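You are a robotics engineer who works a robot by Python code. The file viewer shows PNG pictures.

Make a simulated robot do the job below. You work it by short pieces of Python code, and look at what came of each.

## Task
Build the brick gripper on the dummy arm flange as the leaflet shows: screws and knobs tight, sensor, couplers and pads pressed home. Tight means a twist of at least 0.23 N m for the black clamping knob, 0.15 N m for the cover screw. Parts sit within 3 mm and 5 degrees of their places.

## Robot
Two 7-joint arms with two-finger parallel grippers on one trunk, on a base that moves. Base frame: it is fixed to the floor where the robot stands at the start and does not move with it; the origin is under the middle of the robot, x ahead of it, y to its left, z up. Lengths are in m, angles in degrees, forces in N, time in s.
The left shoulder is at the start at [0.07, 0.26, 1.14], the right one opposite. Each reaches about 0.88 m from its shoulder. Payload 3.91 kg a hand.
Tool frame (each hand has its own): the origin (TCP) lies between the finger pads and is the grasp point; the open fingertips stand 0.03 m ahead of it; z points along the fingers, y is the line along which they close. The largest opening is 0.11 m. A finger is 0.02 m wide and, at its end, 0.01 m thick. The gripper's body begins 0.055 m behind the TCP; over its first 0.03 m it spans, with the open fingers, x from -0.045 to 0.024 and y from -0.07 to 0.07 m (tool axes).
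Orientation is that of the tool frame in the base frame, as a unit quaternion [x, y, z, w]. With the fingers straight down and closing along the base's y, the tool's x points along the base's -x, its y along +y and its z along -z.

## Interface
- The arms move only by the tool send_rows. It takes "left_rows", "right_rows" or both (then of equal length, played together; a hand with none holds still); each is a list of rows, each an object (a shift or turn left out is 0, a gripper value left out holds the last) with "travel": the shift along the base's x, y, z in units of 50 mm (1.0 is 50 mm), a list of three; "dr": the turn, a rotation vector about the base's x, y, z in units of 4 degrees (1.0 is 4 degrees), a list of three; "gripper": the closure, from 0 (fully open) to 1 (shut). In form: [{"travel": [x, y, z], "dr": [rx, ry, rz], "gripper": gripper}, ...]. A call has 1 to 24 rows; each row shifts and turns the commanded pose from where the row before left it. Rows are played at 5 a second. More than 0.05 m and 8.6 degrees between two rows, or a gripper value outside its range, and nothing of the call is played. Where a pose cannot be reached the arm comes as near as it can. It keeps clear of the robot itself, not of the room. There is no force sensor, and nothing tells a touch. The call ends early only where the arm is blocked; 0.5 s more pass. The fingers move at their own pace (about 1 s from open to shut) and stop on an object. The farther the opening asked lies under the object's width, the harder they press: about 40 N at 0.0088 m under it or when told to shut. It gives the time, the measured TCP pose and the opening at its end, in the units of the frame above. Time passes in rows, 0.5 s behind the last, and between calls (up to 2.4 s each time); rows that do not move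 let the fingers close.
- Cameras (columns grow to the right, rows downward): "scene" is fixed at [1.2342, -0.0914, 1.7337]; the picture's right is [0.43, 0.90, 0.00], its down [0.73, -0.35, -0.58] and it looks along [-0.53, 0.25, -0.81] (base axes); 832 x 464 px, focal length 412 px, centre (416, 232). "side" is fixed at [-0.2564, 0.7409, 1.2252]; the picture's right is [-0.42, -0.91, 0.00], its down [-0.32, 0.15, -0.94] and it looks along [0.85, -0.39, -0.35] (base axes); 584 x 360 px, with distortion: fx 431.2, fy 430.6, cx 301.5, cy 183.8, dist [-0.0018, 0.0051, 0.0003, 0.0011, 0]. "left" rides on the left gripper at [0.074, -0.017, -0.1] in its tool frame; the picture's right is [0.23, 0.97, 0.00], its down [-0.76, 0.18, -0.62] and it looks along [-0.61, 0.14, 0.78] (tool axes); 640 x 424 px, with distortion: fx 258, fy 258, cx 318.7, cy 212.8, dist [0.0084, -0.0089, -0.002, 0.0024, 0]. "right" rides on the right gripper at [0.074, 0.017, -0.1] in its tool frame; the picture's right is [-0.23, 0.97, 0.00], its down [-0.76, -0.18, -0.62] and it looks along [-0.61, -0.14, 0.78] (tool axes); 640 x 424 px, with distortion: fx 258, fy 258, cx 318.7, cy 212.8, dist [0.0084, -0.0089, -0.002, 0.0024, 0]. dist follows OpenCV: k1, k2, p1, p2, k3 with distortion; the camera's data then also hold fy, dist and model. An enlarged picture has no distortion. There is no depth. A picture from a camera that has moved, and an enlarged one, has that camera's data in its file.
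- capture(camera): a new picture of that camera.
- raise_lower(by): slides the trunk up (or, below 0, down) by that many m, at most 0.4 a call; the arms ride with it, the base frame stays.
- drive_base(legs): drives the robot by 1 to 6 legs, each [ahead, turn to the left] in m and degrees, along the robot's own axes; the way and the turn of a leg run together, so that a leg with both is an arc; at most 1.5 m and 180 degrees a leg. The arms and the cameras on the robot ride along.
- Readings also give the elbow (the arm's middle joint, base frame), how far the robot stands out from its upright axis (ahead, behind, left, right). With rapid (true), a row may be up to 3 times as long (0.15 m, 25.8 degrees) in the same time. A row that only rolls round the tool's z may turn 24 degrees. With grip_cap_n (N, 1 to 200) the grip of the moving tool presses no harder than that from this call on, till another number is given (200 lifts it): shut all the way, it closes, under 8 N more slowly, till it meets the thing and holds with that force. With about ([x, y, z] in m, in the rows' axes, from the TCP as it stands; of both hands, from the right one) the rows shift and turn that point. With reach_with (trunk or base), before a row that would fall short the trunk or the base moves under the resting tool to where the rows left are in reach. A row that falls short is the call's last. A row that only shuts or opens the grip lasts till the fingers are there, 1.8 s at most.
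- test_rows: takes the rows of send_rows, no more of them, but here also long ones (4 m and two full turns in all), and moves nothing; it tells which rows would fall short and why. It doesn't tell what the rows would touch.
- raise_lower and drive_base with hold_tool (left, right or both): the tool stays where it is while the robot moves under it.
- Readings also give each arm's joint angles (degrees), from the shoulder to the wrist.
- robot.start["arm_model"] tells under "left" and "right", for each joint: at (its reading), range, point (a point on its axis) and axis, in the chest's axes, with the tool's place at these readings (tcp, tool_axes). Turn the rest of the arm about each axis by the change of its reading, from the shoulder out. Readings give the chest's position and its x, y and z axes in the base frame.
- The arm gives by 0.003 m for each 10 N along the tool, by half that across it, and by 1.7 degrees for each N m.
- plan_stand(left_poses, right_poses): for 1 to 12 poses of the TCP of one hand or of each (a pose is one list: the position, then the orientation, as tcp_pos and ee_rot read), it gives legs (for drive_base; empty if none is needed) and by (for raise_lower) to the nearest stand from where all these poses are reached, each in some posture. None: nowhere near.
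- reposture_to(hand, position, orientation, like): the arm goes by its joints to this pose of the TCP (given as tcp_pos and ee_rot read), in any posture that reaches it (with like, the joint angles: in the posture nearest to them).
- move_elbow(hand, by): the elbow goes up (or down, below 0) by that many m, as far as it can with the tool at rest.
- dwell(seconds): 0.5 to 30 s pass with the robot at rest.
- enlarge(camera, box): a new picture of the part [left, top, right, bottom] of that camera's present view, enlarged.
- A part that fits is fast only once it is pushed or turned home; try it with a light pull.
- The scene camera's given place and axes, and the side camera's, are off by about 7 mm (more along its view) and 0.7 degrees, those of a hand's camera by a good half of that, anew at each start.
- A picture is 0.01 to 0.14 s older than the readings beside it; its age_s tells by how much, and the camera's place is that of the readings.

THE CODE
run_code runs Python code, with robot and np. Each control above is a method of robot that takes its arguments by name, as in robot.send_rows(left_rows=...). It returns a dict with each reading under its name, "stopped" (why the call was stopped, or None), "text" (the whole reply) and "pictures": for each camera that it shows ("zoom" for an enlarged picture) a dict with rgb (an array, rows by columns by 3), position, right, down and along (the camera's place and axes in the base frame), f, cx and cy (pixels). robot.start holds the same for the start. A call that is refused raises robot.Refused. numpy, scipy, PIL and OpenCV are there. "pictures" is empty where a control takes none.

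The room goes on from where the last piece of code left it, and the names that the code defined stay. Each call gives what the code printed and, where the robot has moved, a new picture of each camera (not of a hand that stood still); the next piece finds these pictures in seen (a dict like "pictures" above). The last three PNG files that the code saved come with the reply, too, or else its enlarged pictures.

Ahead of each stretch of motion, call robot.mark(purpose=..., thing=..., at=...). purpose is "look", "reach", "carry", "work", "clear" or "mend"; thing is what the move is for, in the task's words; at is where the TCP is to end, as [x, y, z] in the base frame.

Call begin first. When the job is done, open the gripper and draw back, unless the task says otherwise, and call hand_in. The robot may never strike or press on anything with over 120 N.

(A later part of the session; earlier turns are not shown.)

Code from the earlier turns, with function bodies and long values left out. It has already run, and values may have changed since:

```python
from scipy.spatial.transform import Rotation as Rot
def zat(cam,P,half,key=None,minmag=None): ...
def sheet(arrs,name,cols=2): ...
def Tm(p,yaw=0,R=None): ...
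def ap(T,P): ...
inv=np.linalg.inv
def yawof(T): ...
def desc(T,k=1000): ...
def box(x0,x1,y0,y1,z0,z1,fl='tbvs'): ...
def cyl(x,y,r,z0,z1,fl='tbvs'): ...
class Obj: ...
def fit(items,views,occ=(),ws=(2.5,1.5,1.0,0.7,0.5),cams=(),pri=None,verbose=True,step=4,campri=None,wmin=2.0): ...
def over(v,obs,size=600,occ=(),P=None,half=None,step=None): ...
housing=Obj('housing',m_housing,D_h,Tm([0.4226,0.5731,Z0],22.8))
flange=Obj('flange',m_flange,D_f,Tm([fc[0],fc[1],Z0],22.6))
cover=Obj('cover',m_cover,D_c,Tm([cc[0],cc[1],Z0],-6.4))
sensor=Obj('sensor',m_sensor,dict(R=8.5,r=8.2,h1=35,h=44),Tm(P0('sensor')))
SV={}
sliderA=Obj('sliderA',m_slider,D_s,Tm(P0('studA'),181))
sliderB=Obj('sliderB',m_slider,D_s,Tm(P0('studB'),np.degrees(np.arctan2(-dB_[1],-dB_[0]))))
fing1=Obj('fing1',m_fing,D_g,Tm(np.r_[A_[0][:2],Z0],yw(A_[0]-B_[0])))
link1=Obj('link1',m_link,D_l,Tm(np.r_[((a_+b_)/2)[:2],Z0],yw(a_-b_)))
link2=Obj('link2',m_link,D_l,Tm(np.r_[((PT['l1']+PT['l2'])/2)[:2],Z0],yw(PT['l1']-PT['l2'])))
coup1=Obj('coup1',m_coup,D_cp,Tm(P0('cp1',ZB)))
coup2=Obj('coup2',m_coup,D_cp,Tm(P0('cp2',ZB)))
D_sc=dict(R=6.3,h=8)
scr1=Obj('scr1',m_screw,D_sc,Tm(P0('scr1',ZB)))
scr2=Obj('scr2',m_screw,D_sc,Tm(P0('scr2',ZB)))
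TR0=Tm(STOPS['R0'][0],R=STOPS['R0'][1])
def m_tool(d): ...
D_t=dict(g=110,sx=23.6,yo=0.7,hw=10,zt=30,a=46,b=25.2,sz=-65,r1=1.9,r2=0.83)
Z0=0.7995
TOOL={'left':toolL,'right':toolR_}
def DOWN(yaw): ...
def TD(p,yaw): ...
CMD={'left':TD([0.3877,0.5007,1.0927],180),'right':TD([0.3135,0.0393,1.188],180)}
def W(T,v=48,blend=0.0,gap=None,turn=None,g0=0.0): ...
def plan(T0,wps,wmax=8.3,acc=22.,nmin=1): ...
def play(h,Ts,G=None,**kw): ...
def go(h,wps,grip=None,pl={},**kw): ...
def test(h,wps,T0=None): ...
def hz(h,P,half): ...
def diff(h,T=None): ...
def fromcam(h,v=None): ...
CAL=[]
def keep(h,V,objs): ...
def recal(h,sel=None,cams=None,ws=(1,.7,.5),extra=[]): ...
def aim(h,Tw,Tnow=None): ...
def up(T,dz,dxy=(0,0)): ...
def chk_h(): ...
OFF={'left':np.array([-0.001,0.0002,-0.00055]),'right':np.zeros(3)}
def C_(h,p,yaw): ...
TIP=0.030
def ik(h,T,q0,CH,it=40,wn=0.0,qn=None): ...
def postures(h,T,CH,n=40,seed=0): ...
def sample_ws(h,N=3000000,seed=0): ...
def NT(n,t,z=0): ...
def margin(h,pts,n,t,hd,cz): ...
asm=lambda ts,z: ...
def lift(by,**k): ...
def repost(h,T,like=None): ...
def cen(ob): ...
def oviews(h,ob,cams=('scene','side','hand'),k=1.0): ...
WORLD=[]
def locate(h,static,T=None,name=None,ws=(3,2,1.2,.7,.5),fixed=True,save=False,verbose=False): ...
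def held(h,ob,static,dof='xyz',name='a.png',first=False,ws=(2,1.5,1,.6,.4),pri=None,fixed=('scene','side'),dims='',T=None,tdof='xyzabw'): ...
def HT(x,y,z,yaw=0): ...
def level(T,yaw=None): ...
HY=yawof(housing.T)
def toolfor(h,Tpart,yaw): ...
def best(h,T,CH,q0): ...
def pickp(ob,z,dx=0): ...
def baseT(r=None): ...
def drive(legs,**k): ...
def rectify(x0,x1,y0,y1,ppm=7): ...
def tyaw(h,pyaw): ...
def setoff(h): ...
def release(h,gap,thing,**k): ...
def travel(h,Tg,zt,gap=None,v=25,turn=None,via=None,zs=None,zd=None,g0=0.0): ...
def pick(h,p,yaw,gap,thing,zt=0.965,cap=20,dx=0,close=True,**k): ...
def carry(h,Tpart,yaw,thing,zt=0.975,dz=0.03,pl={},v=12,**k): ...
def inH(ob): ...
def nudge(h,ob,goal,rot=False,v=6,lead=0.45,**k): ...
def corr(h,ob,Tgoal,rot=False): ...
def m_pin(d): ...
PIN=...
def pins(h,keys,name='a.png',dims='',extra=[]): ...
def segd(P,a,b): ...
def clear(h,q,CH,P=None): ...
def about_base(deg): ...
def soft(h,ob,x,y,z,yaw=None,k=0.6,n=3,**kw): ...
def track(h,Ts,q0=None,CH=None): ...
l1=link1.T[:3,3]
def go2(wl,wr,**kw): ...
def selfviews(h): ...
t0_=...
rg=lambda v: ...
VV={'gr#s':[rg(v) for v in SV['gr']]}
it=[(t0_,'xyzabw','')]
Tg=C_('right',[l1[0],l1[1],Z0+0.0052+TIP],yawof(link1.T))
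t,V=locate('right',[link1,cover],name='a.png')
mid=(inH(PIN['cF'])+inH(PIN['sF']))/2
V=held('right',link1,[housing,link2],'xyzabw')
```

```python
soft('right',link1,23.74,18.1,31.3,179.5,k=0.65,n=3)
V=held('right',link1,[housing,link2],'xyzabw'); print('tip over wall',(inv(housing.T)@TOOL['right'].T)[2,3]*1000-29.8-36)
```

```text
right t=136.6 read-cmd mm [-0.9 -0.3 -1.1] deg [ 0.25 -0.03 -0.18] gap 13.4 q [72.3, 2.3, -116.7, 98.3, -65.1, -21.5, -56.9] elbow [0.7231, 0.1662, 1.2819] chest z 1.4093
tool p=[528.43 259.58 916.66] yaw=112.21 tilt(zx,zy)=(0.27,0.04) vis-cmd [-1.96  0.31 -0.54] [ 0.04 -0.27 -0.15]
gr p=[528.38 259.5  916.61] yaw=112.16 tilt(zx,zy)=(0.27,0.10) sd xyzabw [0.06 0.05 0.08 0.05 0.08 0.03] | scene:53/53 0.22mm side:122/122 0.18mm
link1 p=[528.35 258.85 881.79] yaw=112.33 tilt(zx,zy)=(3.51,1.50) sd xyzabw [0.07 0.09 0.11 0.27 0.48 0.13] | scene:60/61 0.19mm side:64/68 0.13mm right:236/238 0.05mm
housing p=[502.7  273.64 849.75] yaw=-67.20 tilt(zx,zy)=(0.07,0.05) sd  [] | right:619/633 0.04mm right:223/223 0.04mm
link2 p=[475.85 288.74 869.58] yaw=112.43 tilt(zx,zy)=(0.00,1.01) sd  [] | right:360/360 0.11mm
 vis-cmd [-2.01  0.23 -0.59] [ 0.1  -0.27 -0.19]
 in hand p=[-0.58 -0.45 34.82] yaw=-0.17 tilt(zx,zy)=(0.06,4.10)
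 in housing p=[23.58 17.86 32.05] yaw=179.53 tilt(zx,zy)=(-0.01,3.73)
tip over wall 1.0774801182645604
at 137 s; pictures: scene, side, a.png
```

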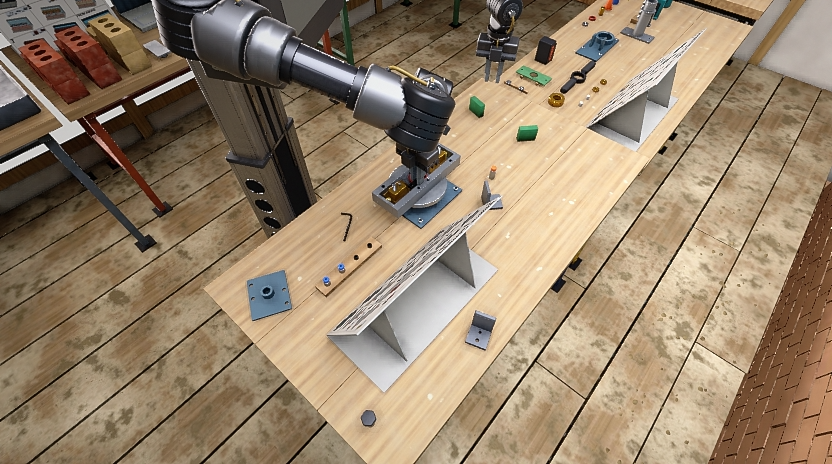

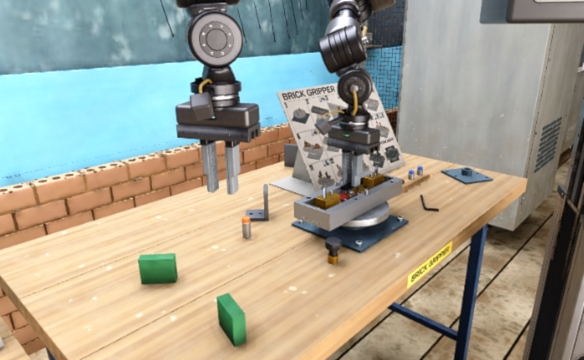

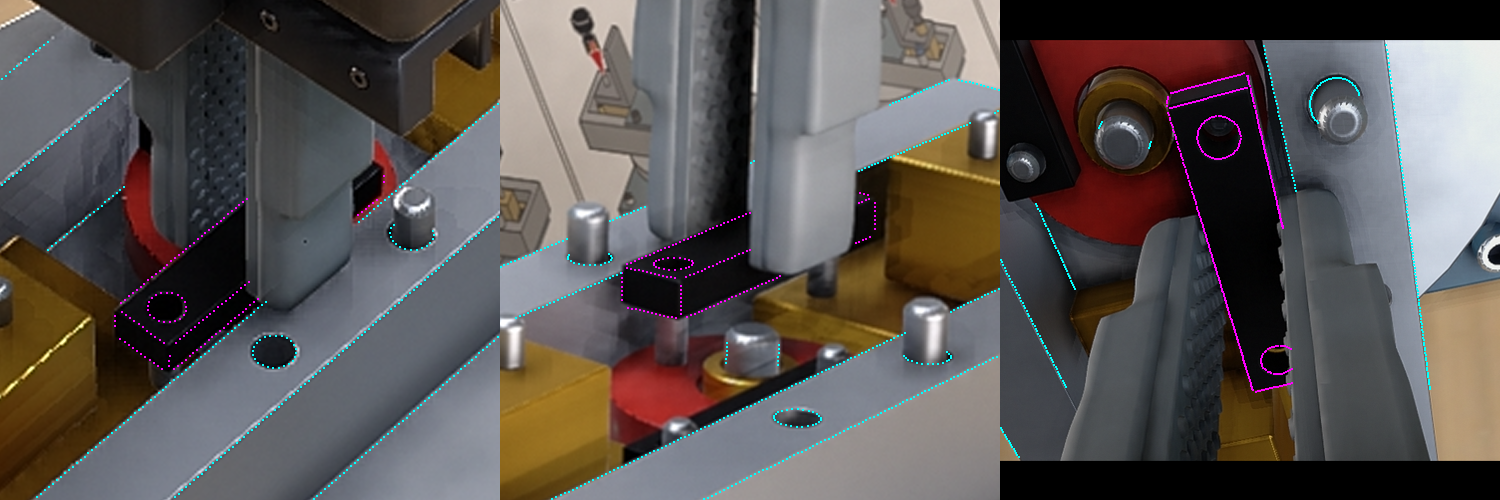

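```python
c=CMD['right']; T1=up(c,-0.0004); T2=up(c,-0.0008); play('right',[T1,T2,T2])
robot.mark(purpose='clear',thing='link',at=[float(x) for x in up(CMD['right'],0.05)[:3,3]])
play('right',[T2],[0.021])
t,V=locate('right',[housing,link2])
link1.T=HT(23.7,18.2,20,179.5); link1.pri=[1,1,3,2,2,1]; V={'link1':oviews('right',link1)}
fit([(link1,'xyzabw','')],V,[t]+WORLD,ws=(1.5,1,.6)); print(desc(inv(housing.T)@link1.T))
sheet([over(v,[link1],600,occ=[t]+WORLD,P=cen(link1)[0],half=0.045) for v in V['link1']],'a.png',3)
```

```text
right t=137.3 read-cmd mm [-0.7 -1.  -0.1] deg [ 0.25 -0.03 -0.18] gap 13.4 q [72.2, 2.3, -116.7, 98.1, -65.1, -21.5, -57.1] elbow [0.7211, 0.1677, 1.279] chest z 1.4094
right t=137.9 read-cmd mm [-0.8 -0.8 -0.1] deg [ 0.1  -0.06 -0.18] gap 21.8 q [72.2, 2.2, -116.7, 98.1, -65.1, -21.4, -57.0] elbow [0.7211, 0.1677, 1.279] chest z 1.4093
tool p=[528.52 259.81 915.63] yaw=112.07 tilt(zx,zy)=(0.18,0.12) vis-cmd [-1.87  0.54 -0.77] [ 0.12 -0.18 -0.28]
link1 p=[528.72 258.94 869.9 ] yaw=112.66 tilt(zx,zy)=(3.17,1.80) sd xyzabw [0.05 0.07 0.11 0.26 0.37 0.08] | scene:34/35 0.36mm side:67/71 0.18mm right:353/354 0.06mm
p=[23.64 18.25 20.17] yaw=179.86 tilt(zx,zy)=(-0.41,3.54)
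at 138 s; pictures: scene, right, side, a.png
```

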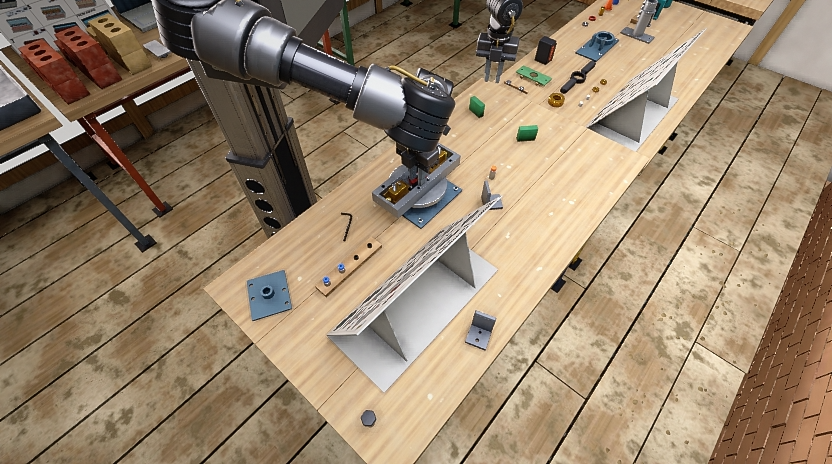

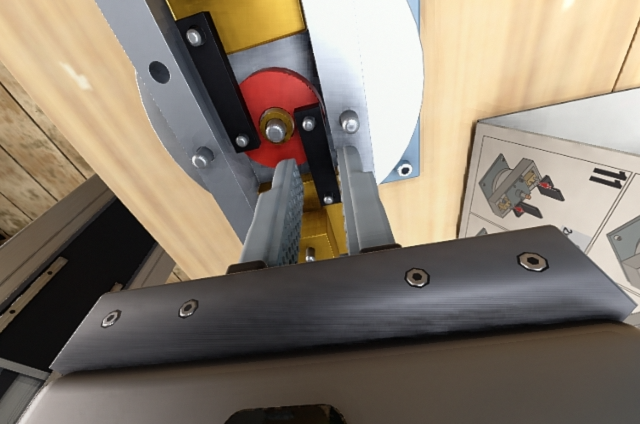

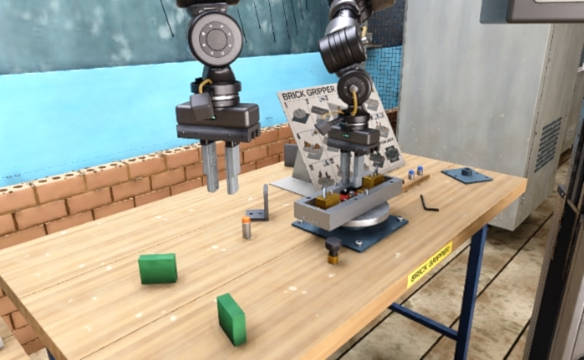

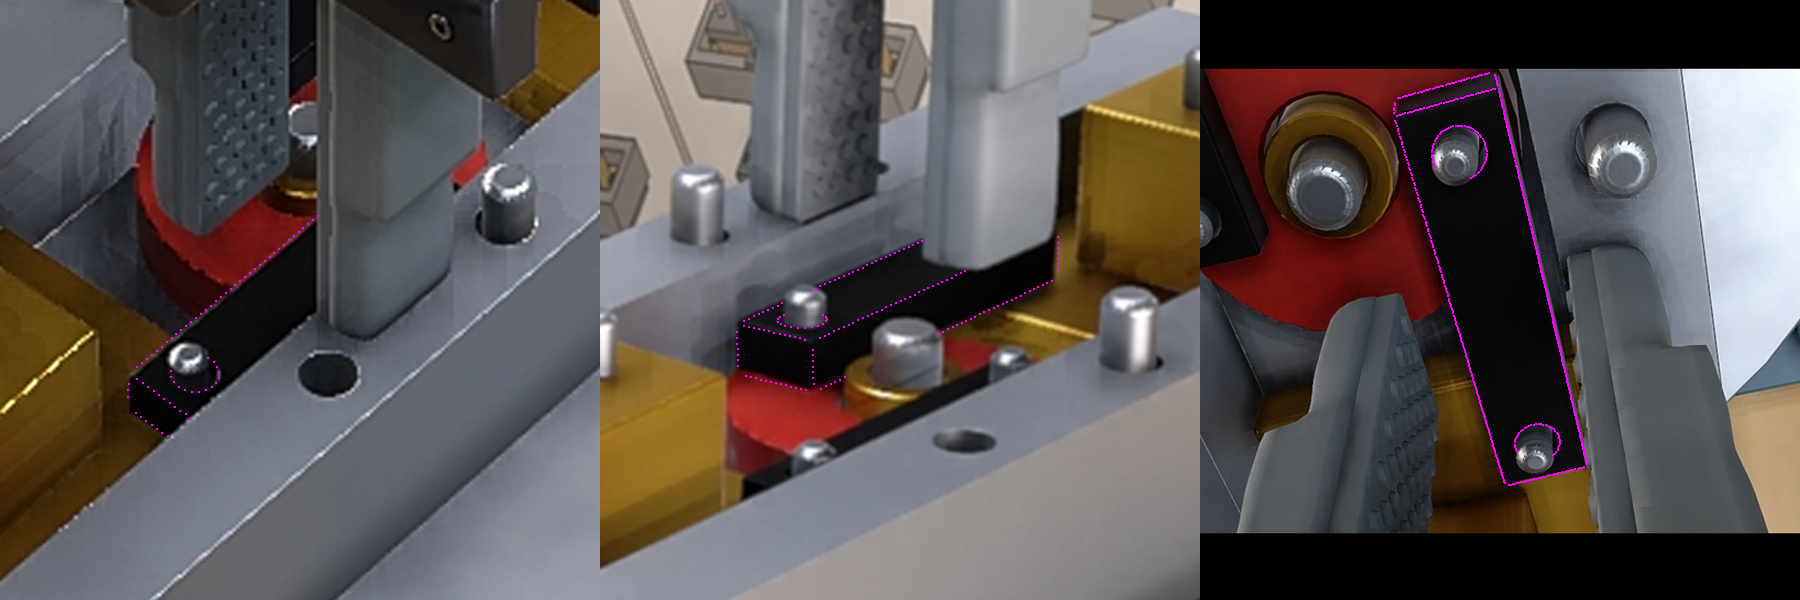

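```python
t,V=locate('right',[housing])
arr=[]
for lk in(link1,link2):
    V={lk.name:oviews('right',lk)}; lk.pri=[1,1,3,5,5,1]
    fit([(lk,'xyzabw','')],V,[t]+WORLD+[link1],ws=(1,.6,.4)); print(desc(inv(housing.T)@lk.T))
v=hz('right',ap(link1.T,(0.03,0,0.004)),0.012); arr.append(over(v,[],700,P=ap(link1.T,(0.03,0,0.004)),half=0.014))
v=zat('side',ap(link1.T,(0.03,0,0.004)),0.012); arr.append(over(v,[],700,P=ap(link1.T,(0.03,0,0.004)),half=0.016))
arr=[(255*(a/255.)**0.55).astype(np.uint8) for a in arr]; sheet(arr,'a.png',2)
```

```text
tool p=[528.8  259.49 915.64] yaw=112.23 tilt(zx,zy)=(0.13,-0.07) vis-cmd [-1.59  0.22 -0.76] [-0.07 -0.13 -0.12]
link1 p=[528.96 258.47 869.87] yaw=112.81 tilt(zx,zy)=(3.32,2.07) sd xyzabw [0.05 0.07 0.11 0.27 0.41 0.09] | scene:35/35 0.30mm side:67/69 0.20mm right:333/338 0.05mm
p=[24.17 18.29 20.14] yaw=-179.99 tilt(zx,zy)=(-0.61,3.78)
link2 p=[476.03 288.1  869.39] yaw=112.73 tilt(zx,zy)=(-1.71,0.02) sd xyzabw [0.07 0.08 0.14 0.42 0.46 0.18] | scene:6/6 0.45mm side:29/29 0.21mm right:379/380 0.14mm
p=[-23.66 -19.01  19.62] yaw=179.92 tilt(zx,zy)=(-0.66,-1.66)
at 138 s; pictures: a.png
```

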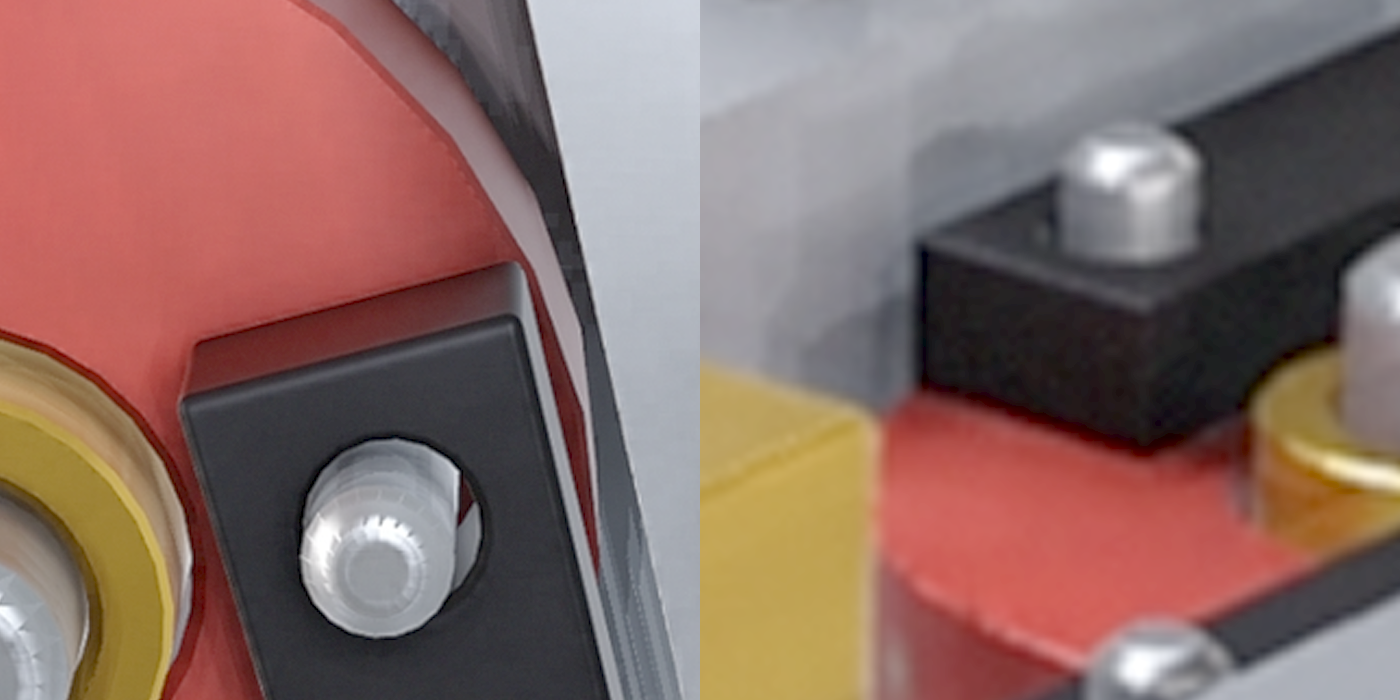

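```python
link1.T=HT(24,18.5,20,180); WORLD.append(link1)
OFF['right']=np.array([-0.0012,-0.0007,-0.001])
cvp=cover.T[:3,3]
Ts,_=plan(CMD['right'],travel('right',C_('right',[cvp[0],cvp[1],0.8385],83.7),0.97,via=[TD(NT(0.63,-0.2,0.965),100)],zd=0.92)); print(np.round(track('right',Ts)[::2]).astype(int))
pick('right',[cvp[0],cvp[1],Z0+0.0095+TIP],yawof(cover.T)+90,0.05,'cover',zt=0.97,cap=30,via=[TD(NT(0.63,-0.2,0.965),100)],zd=0.92,g0=0.3)
V=held('right',cover,[coup2,coup1,scr2],'xyw',first=True)
```

```text
[[  73    2 -116  100  -66  -21  -56    0  118]
 [  78    8 -114  112  -70  -21  -47    0  105]
 [  77   21 -118  124  -69  -28  -45    0   74]
 [  75   36 -121  132  -66  -35  -49    0  106]
 [  69   51 -124  137  -60  -45  -58    0   96]
 [  55   70 -123  137  -41  -52  -84    0  119]
 [  38   82 -123  132   -7  -48 -114    0  166]
 [  33   77 -125  123    2  -44 -117    0  155]
 [  31   72 -125  117    4  -42 -116    0  142]]
18 rows
right t=142.8 read-cmd mm [ 0.5 -0.5 -1.9] deg [ 0.16 -0.01  0.01] gap 29.4 q [28.6, 72.3, -121.9, 117.0, 3.0, -42.3, -116.6] elbow [0.8033, -0.3019, 1.2786] chest z 1.4087
tool p=[ 642.46 -209.63  838.56] yaw=83.52 tilt(zx,zy)=(0.16,0.29) vis-cmd [-1.39  0.1  -1.44] [ 0.29 -0.16 -0.14]
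gr p=[ 642.35 -209.62  838.45] yaw=83.59 tilt(zx,zy)=(-0.14,0.32) sd xyzabw [0.11 0.07 0.13 0.09 0.12 0.09] | scene:36/38 0.13mm side:79/84 0.17mm
cover p=[ 642.3  -210.38  799.5 ] yaw=-6.33 tilt(zx,zy)=(0.00,0.00) sd xyw [0.06 0.05 0.07] | scene:354/354 0.04mm side:302/302 0.28mm right:393/401 0.07mm
coup2 p=[684.23 -68.21 813.98] yaw=0.00 tilt(zx,zy)=(0.00,0.00) sd  [] | 
coup1 p=[664.94 -21.98 813.99] yaw=0.00 tilt(zx,zy)=(0.00,0.00) sd  [] | 
scr2 p=[645.62  24.18 813.84] yaw=0.00 tilt(zx,zy)=(0.00,0.00) sd  [] | 
 vis-cmd [-1.5   0.11 -1.55] [ 0.32  0.14 -0.08]
 in hand p=[-0.97  0.15 38.94] yaw=89.92 tilt(zx,zy)=(0.30,-0.17)
 in housing p=[500.28 -58.84 -50.48] yaw=60.87 tilt(zx,zy)=(0.02,-0.08)
at 143 s; pictures: scene, right, side, a.png
```

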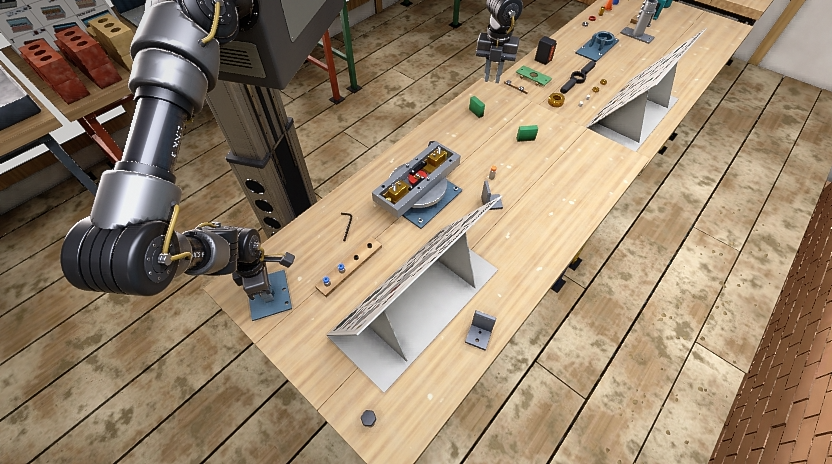

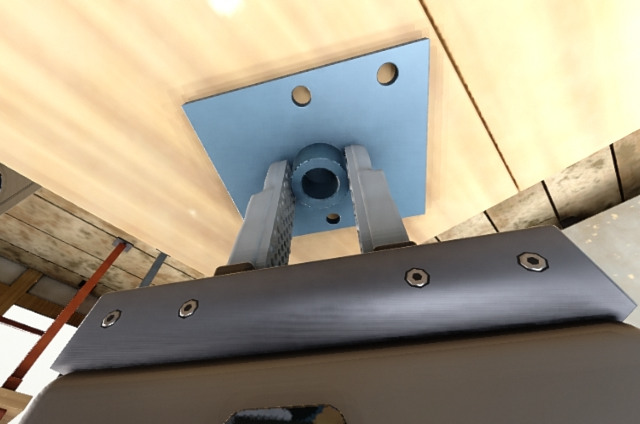

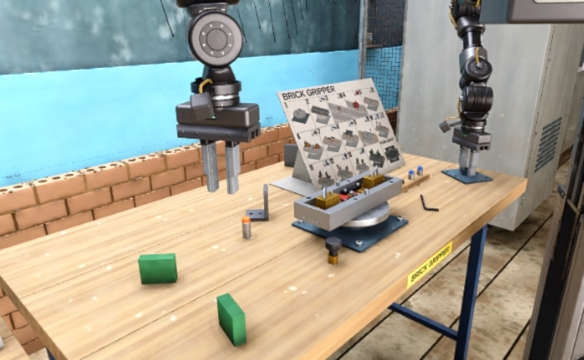

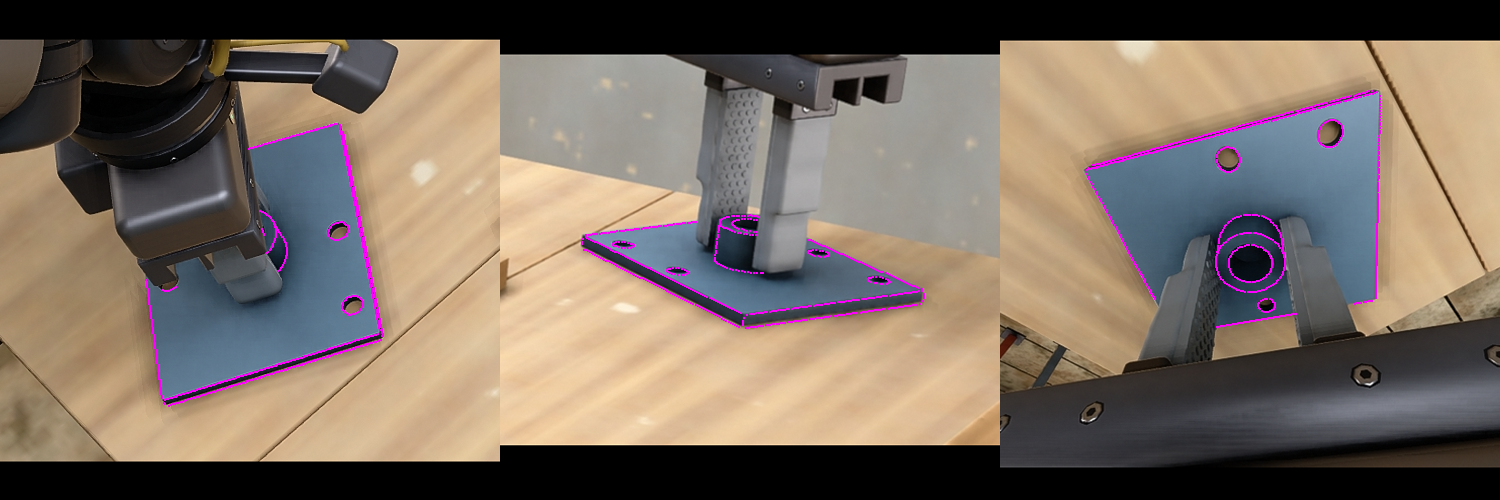

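```python
OFF['right']=np.array([-0.0018,0.0,-0.0012])
carry('right',HT(0,0.25,50.5),tyaw('right',HY),'cover',zt=0.977,dz=0.014,v=10,pl=dict(acc=14),via=[TD(NT(0.61,-0.2,0.975),50)],zs=0.95)
V=held('right',cover,[housing,sliderA,sliderB],'xyzabw')
```

```text
20 rows
right t=147.2 read-cmd mm [-1.1  0.9 -0.6] deg [0.09 0.13 0.01] gap 29.5 q [74.4, -1.8, -114.9, 98.6, -67.8, -19.0, 37.0] elbow [0.7019, 0.1854, 1.2935] chest z 1.4085
tool p=[503.9  275.01 939.29] yaw=22.83 tilt(zx,zy)=(-0.29,0.10) vis-cmd [-1.73  0.71 -1.1 ] [0.1  0.29 0.11]
gr p=[503.95 274.92 939.3 ] yaw=22.82 tilt(zx,zy)=(-0.32,0.12) sd xyzabw [0.04 0.05 0.03 0.02 0.03 0.01] | scene:71/73 0.21mm side:97/98 0.16mm
cover p=[502.92 274.64 900.8 ] yaw=-67.11 tilt(zx,zy)=(0.44,-0.06) sd xyzabw [0.05 0.05 0.05 0.07 0.08 0.06] | scene:336/338 0.10mm side:279/281 0.19mm right:400/403 0.08mm
housing p=[502.7  273.64 849.75] yaw=-67.20 tilt(zx,zy)=(0.07,0.05) sd  [] | right:514/515 0.11mm right:316/316 0.12mm right:501/502 0.12mm
sliderA p=[539.4  185.91 857.6 ] yaw=-66.67 tilt(zx,zy)=(0.20,-0.17) sd  [] | right:229/236 0.20mm
sliderB p=[464.82 361.42 857.46] yaw=113.34 tilt(zx,zy)=(0.53,-0.14) sd  [] | right:170/178 0.12mm
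 vis-cmd [-1.68  0.63 -1.09] [0.12 0.32 0.09]
 in hand p=[-0.9   0.02 38.5 ] yaw=89.92 tilt(zx,zy)=(0.13,-0.01)
 in housing p=[-0.82  0.51 51.05] yaw=0.09 tilt(zx,zy)=(0.24,0.30)
at 147 s; pictures: scene, right, side, a.png
```

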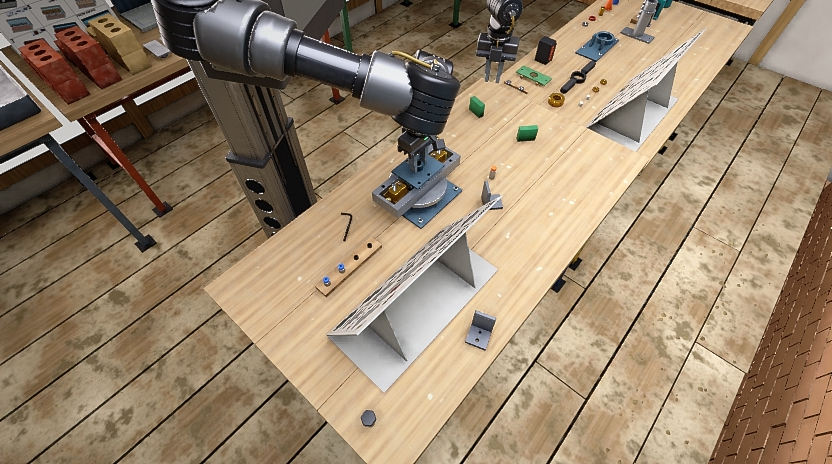

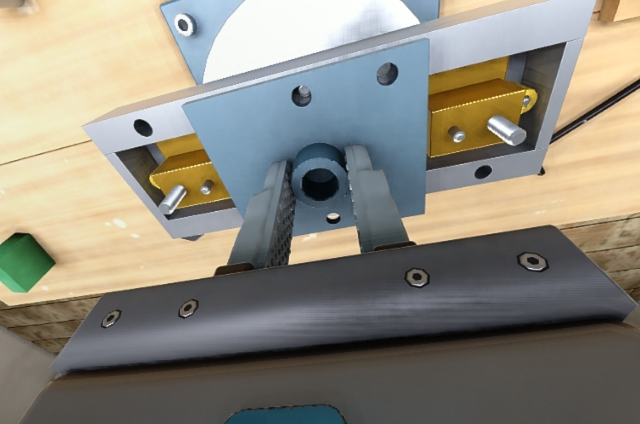

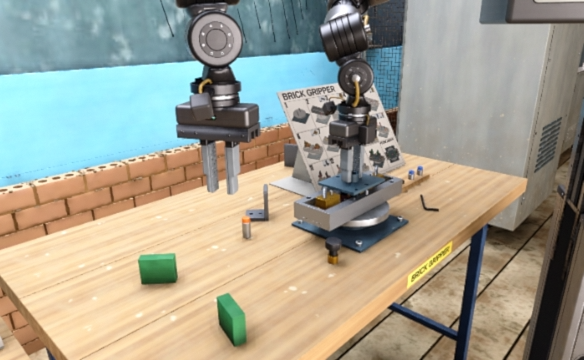

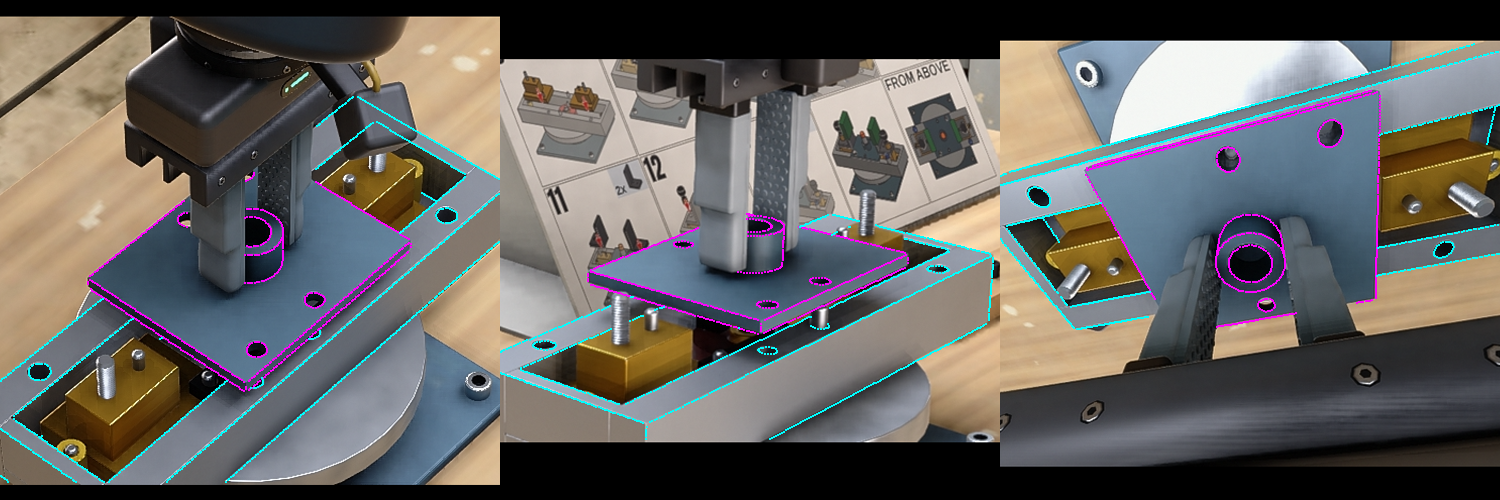

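```python
soft('right',cover,0,0.25,42.5,0,k=0.7,n=3)
V=held('right',cover,[housing],'xyzabw',name=None); e=inH(cover)
if e[2]<43.6:
    soft('right',cover,0,0.15,35.2,0,k=0.6,n=3); V=held('right',cover,[housing],'xyzabw')
```

```text
right t=148.1 read-cmd mm [ 0.6 -0.5 -1.4] deg [0.11 0.02 0.07] gap 29.5 q [73.4, -1.7, -115.5, 97.4, -67.0, -19.6, 35.8] elbow [0.703, 0.1827, 1.2902] chest z 1.4085
tool p=[504.77 274.24 930.09] yaw=22.81 tilt(zx,zy)=(-0.25,0.13) vis-cmd [-0.9   0.55 -1.75] [0.13 0.25 0.15]
gr p=[504.73 274.26 930.11] yaw=22.82 tilt(zx,zy)=(-0.22,0.13) sd xyzabw [0.04 0.06 0.03 0.02 0.04 0.01] | scene:67/70 0.18mm side:98/98 0.09mm
cover p=[503.73 273.97 891.51] yaw=-67.14 tilt(zx,zy)=(0.46,-0.10) sd xyzabw [0.05 0.06 0.06 0.08 0.09 0.06] | scene:330/336 0.09mm side:259/261 0.17mm right:399/401 0.09mm
housing p=[502.7  273.64 849.75] yaw=-67.20 tilt(zx,zy)=(0.07,0.05) sd  [] | right:534/535 0.08mm right:342/342 0.09mm right:515/515 0.11mm
 vis-cmd [-0.94  0.58 -1.73] [0.13 0.22 0.16]
 in hand p=[-0.93  0.02 38.61] yaw=89.96 tilt(zx,zy)=(0.24,0.07)
 in housing p=[ 0.11  1.02 41.76] yaw=0.06 tilt(zx,zy)=(0.29,0.30)
right t=148.9 read-cmd mm [-0.4  0.6 -0.7] deg [0.11 0.02 0.11] gap 29.5 q [72.8, -2.0, -115.8, 96.5, -66.6, -19.9, 35.2] elbow [0.7008, 0.1847, 1.2835] chest z 1.4086
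tool p=[503.76 274.25 924.54] yaw=22.79 tilt(zx,zy)=(-0.21,0.12) vis-cmd [-1.4   0.71 -0.75] [0.12 0.21 0.17]
gr p=[503.69 274.29 924.56] yaw=22.80 tilt(zx,zy)=(-0.16,0.13) sd xyzabw [0.04 0.06 0.03 0.02 0.04 0.01] | scene:67/70 0.09mm side:98/98 0.10mm
cover p=[502.74 274.03 885.96] yaw=-67.18 tilt(zx,zy)=(0.13,-0.09) sd xyzabw [0.05 0.06 0.06 0.08 0.09 0.06] | scene:313/314 0.11mm side:239/241 0.21mm right:397/400 0.08mm
housing p=[502.7  273.64 849.75] yaw=-67.20 tilt(zx,zy)=(0.07,0.05) sd  [] | right:526/526 0.06mm right:343/343 0.09mm right:515/515 0.12mm
 vis-cmd [-1.47  0.75 -0.73] [0.13 0.16 0.17]
 in hand p=[-0.91 -0.01 38.6 ] yaw=89.98 tilt(zx,zy)=(-0.01,-0.04)
 in housing p=[-0.33  0.13 36.21] yaw=0.01 tilt(zx,zy)=(0.15,0.00)
at 149 s; pictures: scene, right, side, a.png
```

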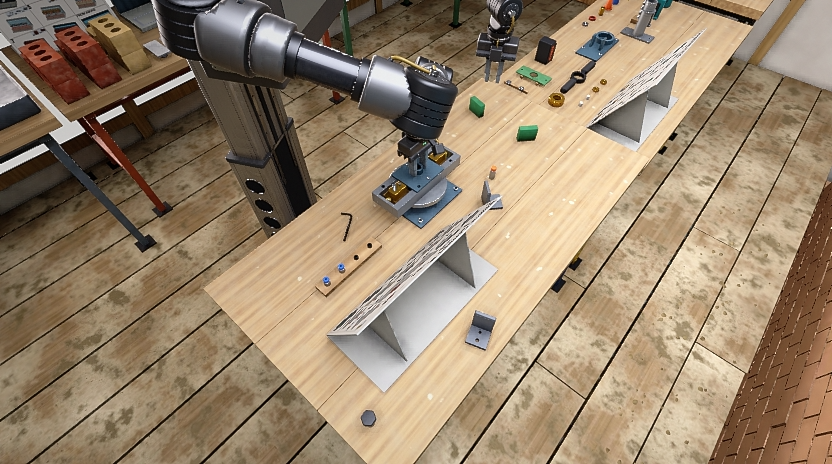

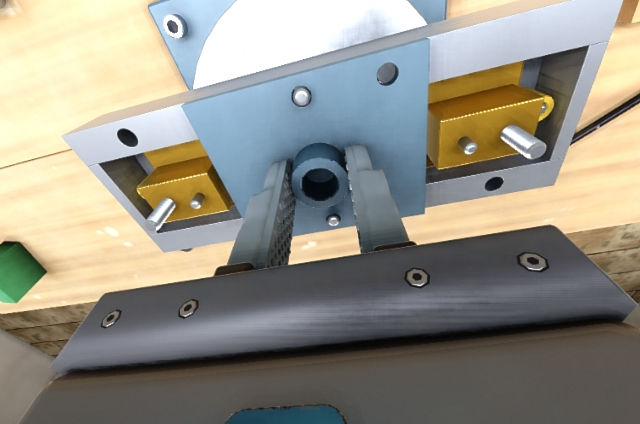

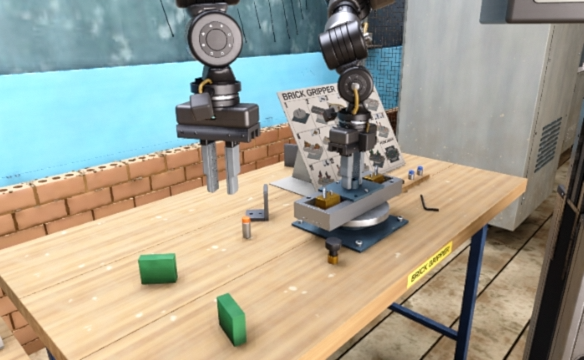

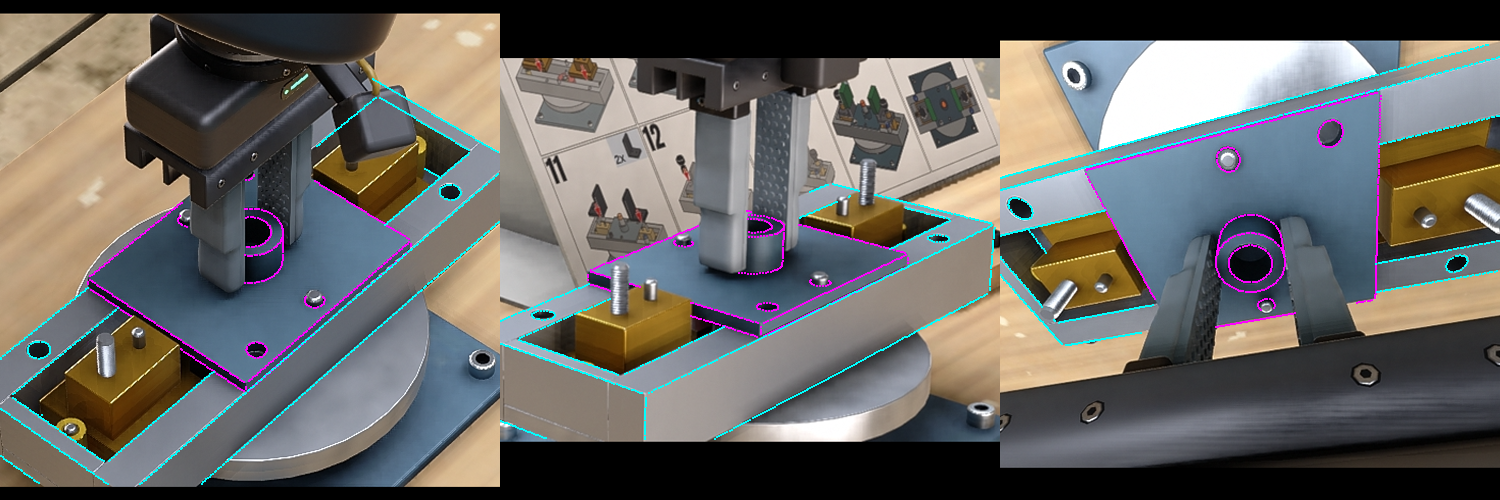

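```python
WORLD.append(cover)
release('right',0.040,'cover')
OFF['right']=np.array([-0.0013,0.0002,-0.0012])
D_sc.update(R=6.4,h=8.0)
def m_block(d): return [box(-0.017,0.017,-0.1,0.1,0,0.0143,'s')]
block=Obj('block',m_block,{},Tm(np.r_[((scr2.T[:2,3]+coup1.T[:2,3])/2),Z0],22.71))
sp=scr1.T[:3,3]
Tg=C_('right',[sp[0],sp[1],sp[2]+0.004+TIP],200); robot.mark(purpose='reach',thing='cover screw',at=[float(x) for x in Tg[:3,3]])
wp=travel('right',Tg,0.97,0.028,zd=0.93,turn=177.3,g0=0.2); Ts,_=plan(CMD['right'],wp); print(np.round(track('right',Ts)[::3]).astype(int))
pick('right',[sp[0],sp[1],sp[2]+0.004+TIP],200,0.028,'cover screw',zt=0.97,zd=0.93,turn=177.3,g0=0.2,close=False,cap=200,v=15)
t,V=locate('right',[scr1,scr2,flange,housing],name='a.png',verbose=True); print(desc(inv(t.T)@scr1.T))
```

```text
right t=149.6 read-cmd mm [-0.4 -1.2 -1. ] deg [ 0.   -0.   -0.36] gap 40.4 q [72.7, -2.0, -115.8, 96.5, -66.8, -20.0, 35.8] elbow [0.7001, 0.182, 1.2858] chest z 1.4085
[[  74   -2 -115   98  -68  -19   37    0  143]
 [  78    1 -115  106  -69  -18   26    0  149]
 [  79    4 -119  111  -66  -20    3    0  120]
 [  80    7 -123  116  -63  -23  -21    0   99]
 [  81   10 -127  119  -60  -26  -46    0   86]
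 [  81   14 -130  122  -57  -29  -72    0   82]
 [  81   18 -134  125  -54  -32 -100    0   87]
 [  80   22 -137  126  -50  -35 -129    0  101]
 [  77   26 -139  123  -46  -37 -153    0   89]
 [  69   26 -139  113  -39  -37 -163    0   61]]
30 rows
right t=156.4 read-cmd mm [ 0.1 -1.1 -0.4] deg [ 0.09  0.13 -0.08] gap 28.6 q [62.9, 31.6, -126.9, 112.2, -47.2, -39.4, -167.3] elbow [0.8217, -0.0094, 1.2417] chest z 1.4095
gr p=[626.11  69.96 848.36] yaw=-160.06 tilt(zx,zy)=(-0.09,-0.03) sd xyzabw [0.08 0.07 0.15 0.1  0.13 0.09] | scene:47/47 0.19mm side:61/61 0.18mm
scr1 p=[626.29  70.35 813.86] yaw=0.00 tilt(zx,zy)=(0.00,0.00) sd  [] | right:169/169 0.05mm
scr2 p=[645.62  24.18 813.84] yaw=0.00 tilt(zx,zy)=(0.00,0.00) sd  [] | right:141/141 0.05mm
flange p=[503.18 273.84 799.5 ] yaw=22.71 tilt(zx,zy)=(0.00,0.00) sd  [] | 
housing p=[502.7  273.64 849.75] yaw=-67.20 tilt(zx,zy)=(0.07,0.05) sd  [] | 
tool p=[626.11  69.96 848.36] yaw=-160.06 tilt(zx,zy)=(-0.09,-0.03) vis-cmd [-1.48 -0.19 -0.71] [-0.03  0.09 -0.06]
p=[-0.36  0.3  34.49] yaw=-160.06 tilt(zx,zy)=(0.09,0.00)
at 156 s; pictures: scene, right, side, a.png
```

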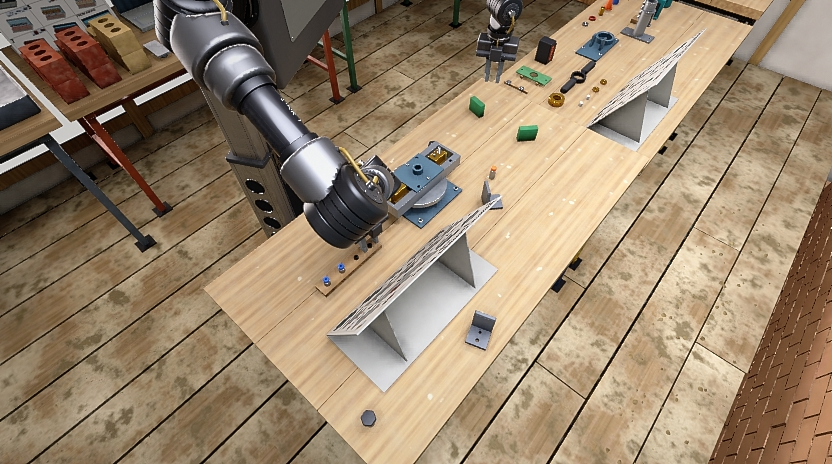

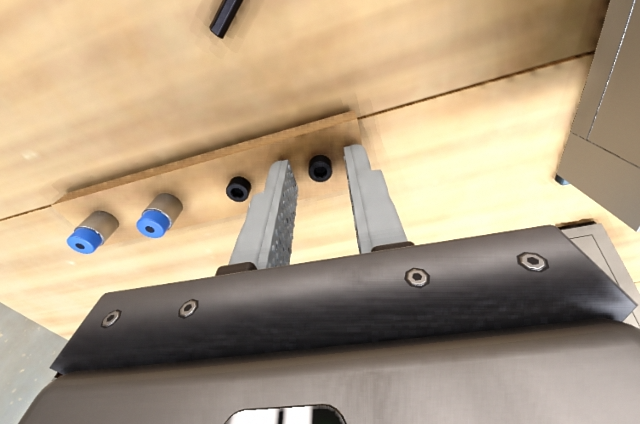

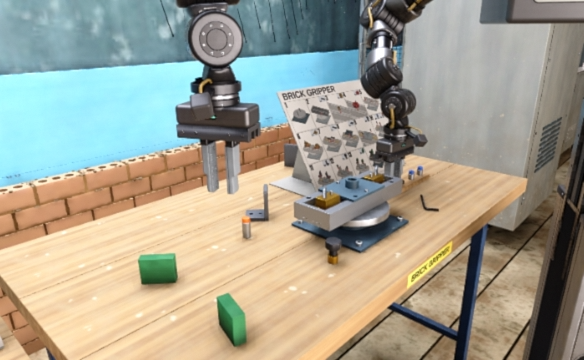

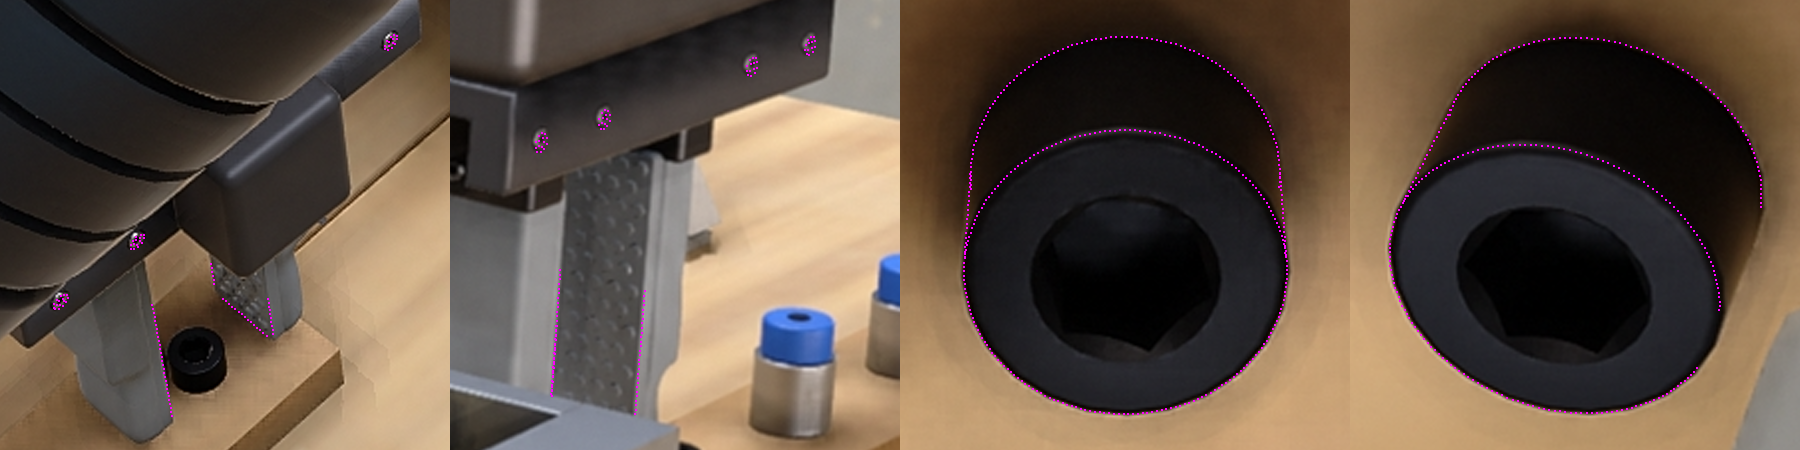

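```python
def toolnudge(h,dxy,dz,k=0.6,n=2,grip=None,**kw):
    d=TOOL[h].T[:3,:3]@np.array([dxy[0],dxy[1],0])*k; c=CMD[h]; Ts=[up(c,dz*i/n,d[:2]*i/n) for i in range(1,n+1)]; G=[None]*n
    if grip is not None: Ts.append(Ts[-1]); G.append(grip)
    play(h,Ts,G,**kw)
toolnudge('right',(-0.00036,0.0003),-0.0029,grip=0.0,grip_cap_n=25)
V=held('right',scr1,[scr2,coup1],'xy',first=True,name=None)
def m_screw2(d): return [cyl(0,0,d['R'],0,d['h']),cyl(0,0,d['r'],-d['l'],0,'bvs')]
D_sc.update(r=3.9,l=12); 
Tt=toolfor('right',HT(40,38.5,61),212); robot.mark(purpose='carry',thing='cover screw',at=[float(x) for x in up(Tt,-0.013)[:3,3]])
wp=[W(up(CMD['right'],0.02),v=10,blend=0.004),W(up(CMD['right'],0.13),blend=0.04,v=40),W(up(Tt,0.04),blend=0.018),W(Tt,v=10)]
test('right',wp); go('right',wp)
V=held('right',scr1,[cover,housing],'xyz',name=None)
scr1.fn=m_screw2
sheet([over(v,[scr1],600,occ=[TOOL['right']]+WORLD,P=scr1.T[:3,3]-[0,0,.005],half=0.02) for v in V['scr1']],'a.png',3)
```

```text
right t=158.2 read-cmd mm [ 0.1 -0.1  0.4] deg [ 0.21  0.15 -0.19] gap 11.6 q [63.2, 31.1, -128.1, 111.8, -45.8, -39.1, -167.4] elbow [0.8255, -0.0063, 1.2371] chest z 1.4092
tool p=[626.38  69.71 844.99] yaw=-160.15 tilt(zx,zy)=(-0.14,0.09) vis-cmd [-1.35 -0.68 -1.18] [ 0.09  0.14 -0.15]
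gr p=[626.43  69.72 844.91] yaw=-160.19 tilt(zx,zy)=(-0.07,0.07) sd xyzabw [0.12 0.07 0.17 0.07 0.12 0.06] | scene:52/53 0.16mm side:45/45 0.23mm
scr1 p=[626.51  69.79 813.86] yaw=0.00 tilt(zx,zy)=(0.00,0.00) sd xy [0.11 0.09] | scene:18/18 0.11mm right:125/133 0.06mm
scr2 p=[645.62  24.18 813.84] yaw=0.00 tilt(zx,zy)=(0.00,0.00) sd  [] | right:164/165 0.07mm
coup1 p=[664.94 -21.98 813.99] yaw=0.00 tilt(zx,zy)=(0.00,0.00) sd  [] | right:321/344 0.07mm
 vis-cmd [-1.3  -0.67 -1.26] [ 0.07  0.07 -0.19]
 in hand p=[-0.13 -0.01 31.04] yaw=-160.19 tilt(zx,zy)=(0.04,0.09)
 in housing p=[235.9   35.18 -35.9 ] yaw=67.20 tilt(zx,zy)=(0.02,-0.08)
14 rows
every row is in reach
14 rows
right t=161.4 read-cmd mm [-0.4 -1.3  1.1] deg [ 0.06 -0.22  0.05] gap 11.6 q [77.5, 5.0, -118.8, 103.7, -63.7, -19.2, -154.7] elbow [0.7451, 0.1623, 1.3128] chest z 1.4109
tool p=[553.02 251.25 942.62] yaw=-147.98 tilt(zx,zy)=(0.25,-0.07) vis-cmd [-1.94 -0.24 -0.33] [-0.07 -0.25  0.02]
gr p=[553.03 251.25 942.67] yaw=-147.97 tilt(zx,zy)=(0.25,-0.06) sd xyzabw [0.07 0.06 0.06 0.03 0.06 0.02] | scene:50/50 0.13mm side:87/87 0.14mm
scr1 p=[553.4  251.27 911.37] yaw=12.20 tilt(zx,zy)=(-0.33,0.12) sd xyz [0.21 0.09 0.35] | scene:9/9 0.20mm side:7/7 0.24mm right:124/134 0.05mm
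cover p=[502.74 274.03 885.96] yaw=-67.18 tilt(zx,zy)=(0.13,-0.09) sd  [] | right:295/300 0.19mm
housing p=[502.7  273.64 849.75] yaw=-67.20 tilt(zx,zy)=(0.07,0.05) sd  [] | right:205/217 0.20mm right:165/165 0.18mm right:392/394 0.18mm
 vis-cmd [-1.93 -0.24 -0.28] [-0.06 -0.25  0.03]
 in hand p=[-0.23 -0.08 31.3 ] yaw=-160.18 tilt(zx,zy)=(0.04,0.09)
 in housing p=[40.29 37.98 61.66] yaw=79.40 tilt(zx,zy)=(-0.22,-0.34)
at 161 s; pictures: scene, right, side, a.png
```

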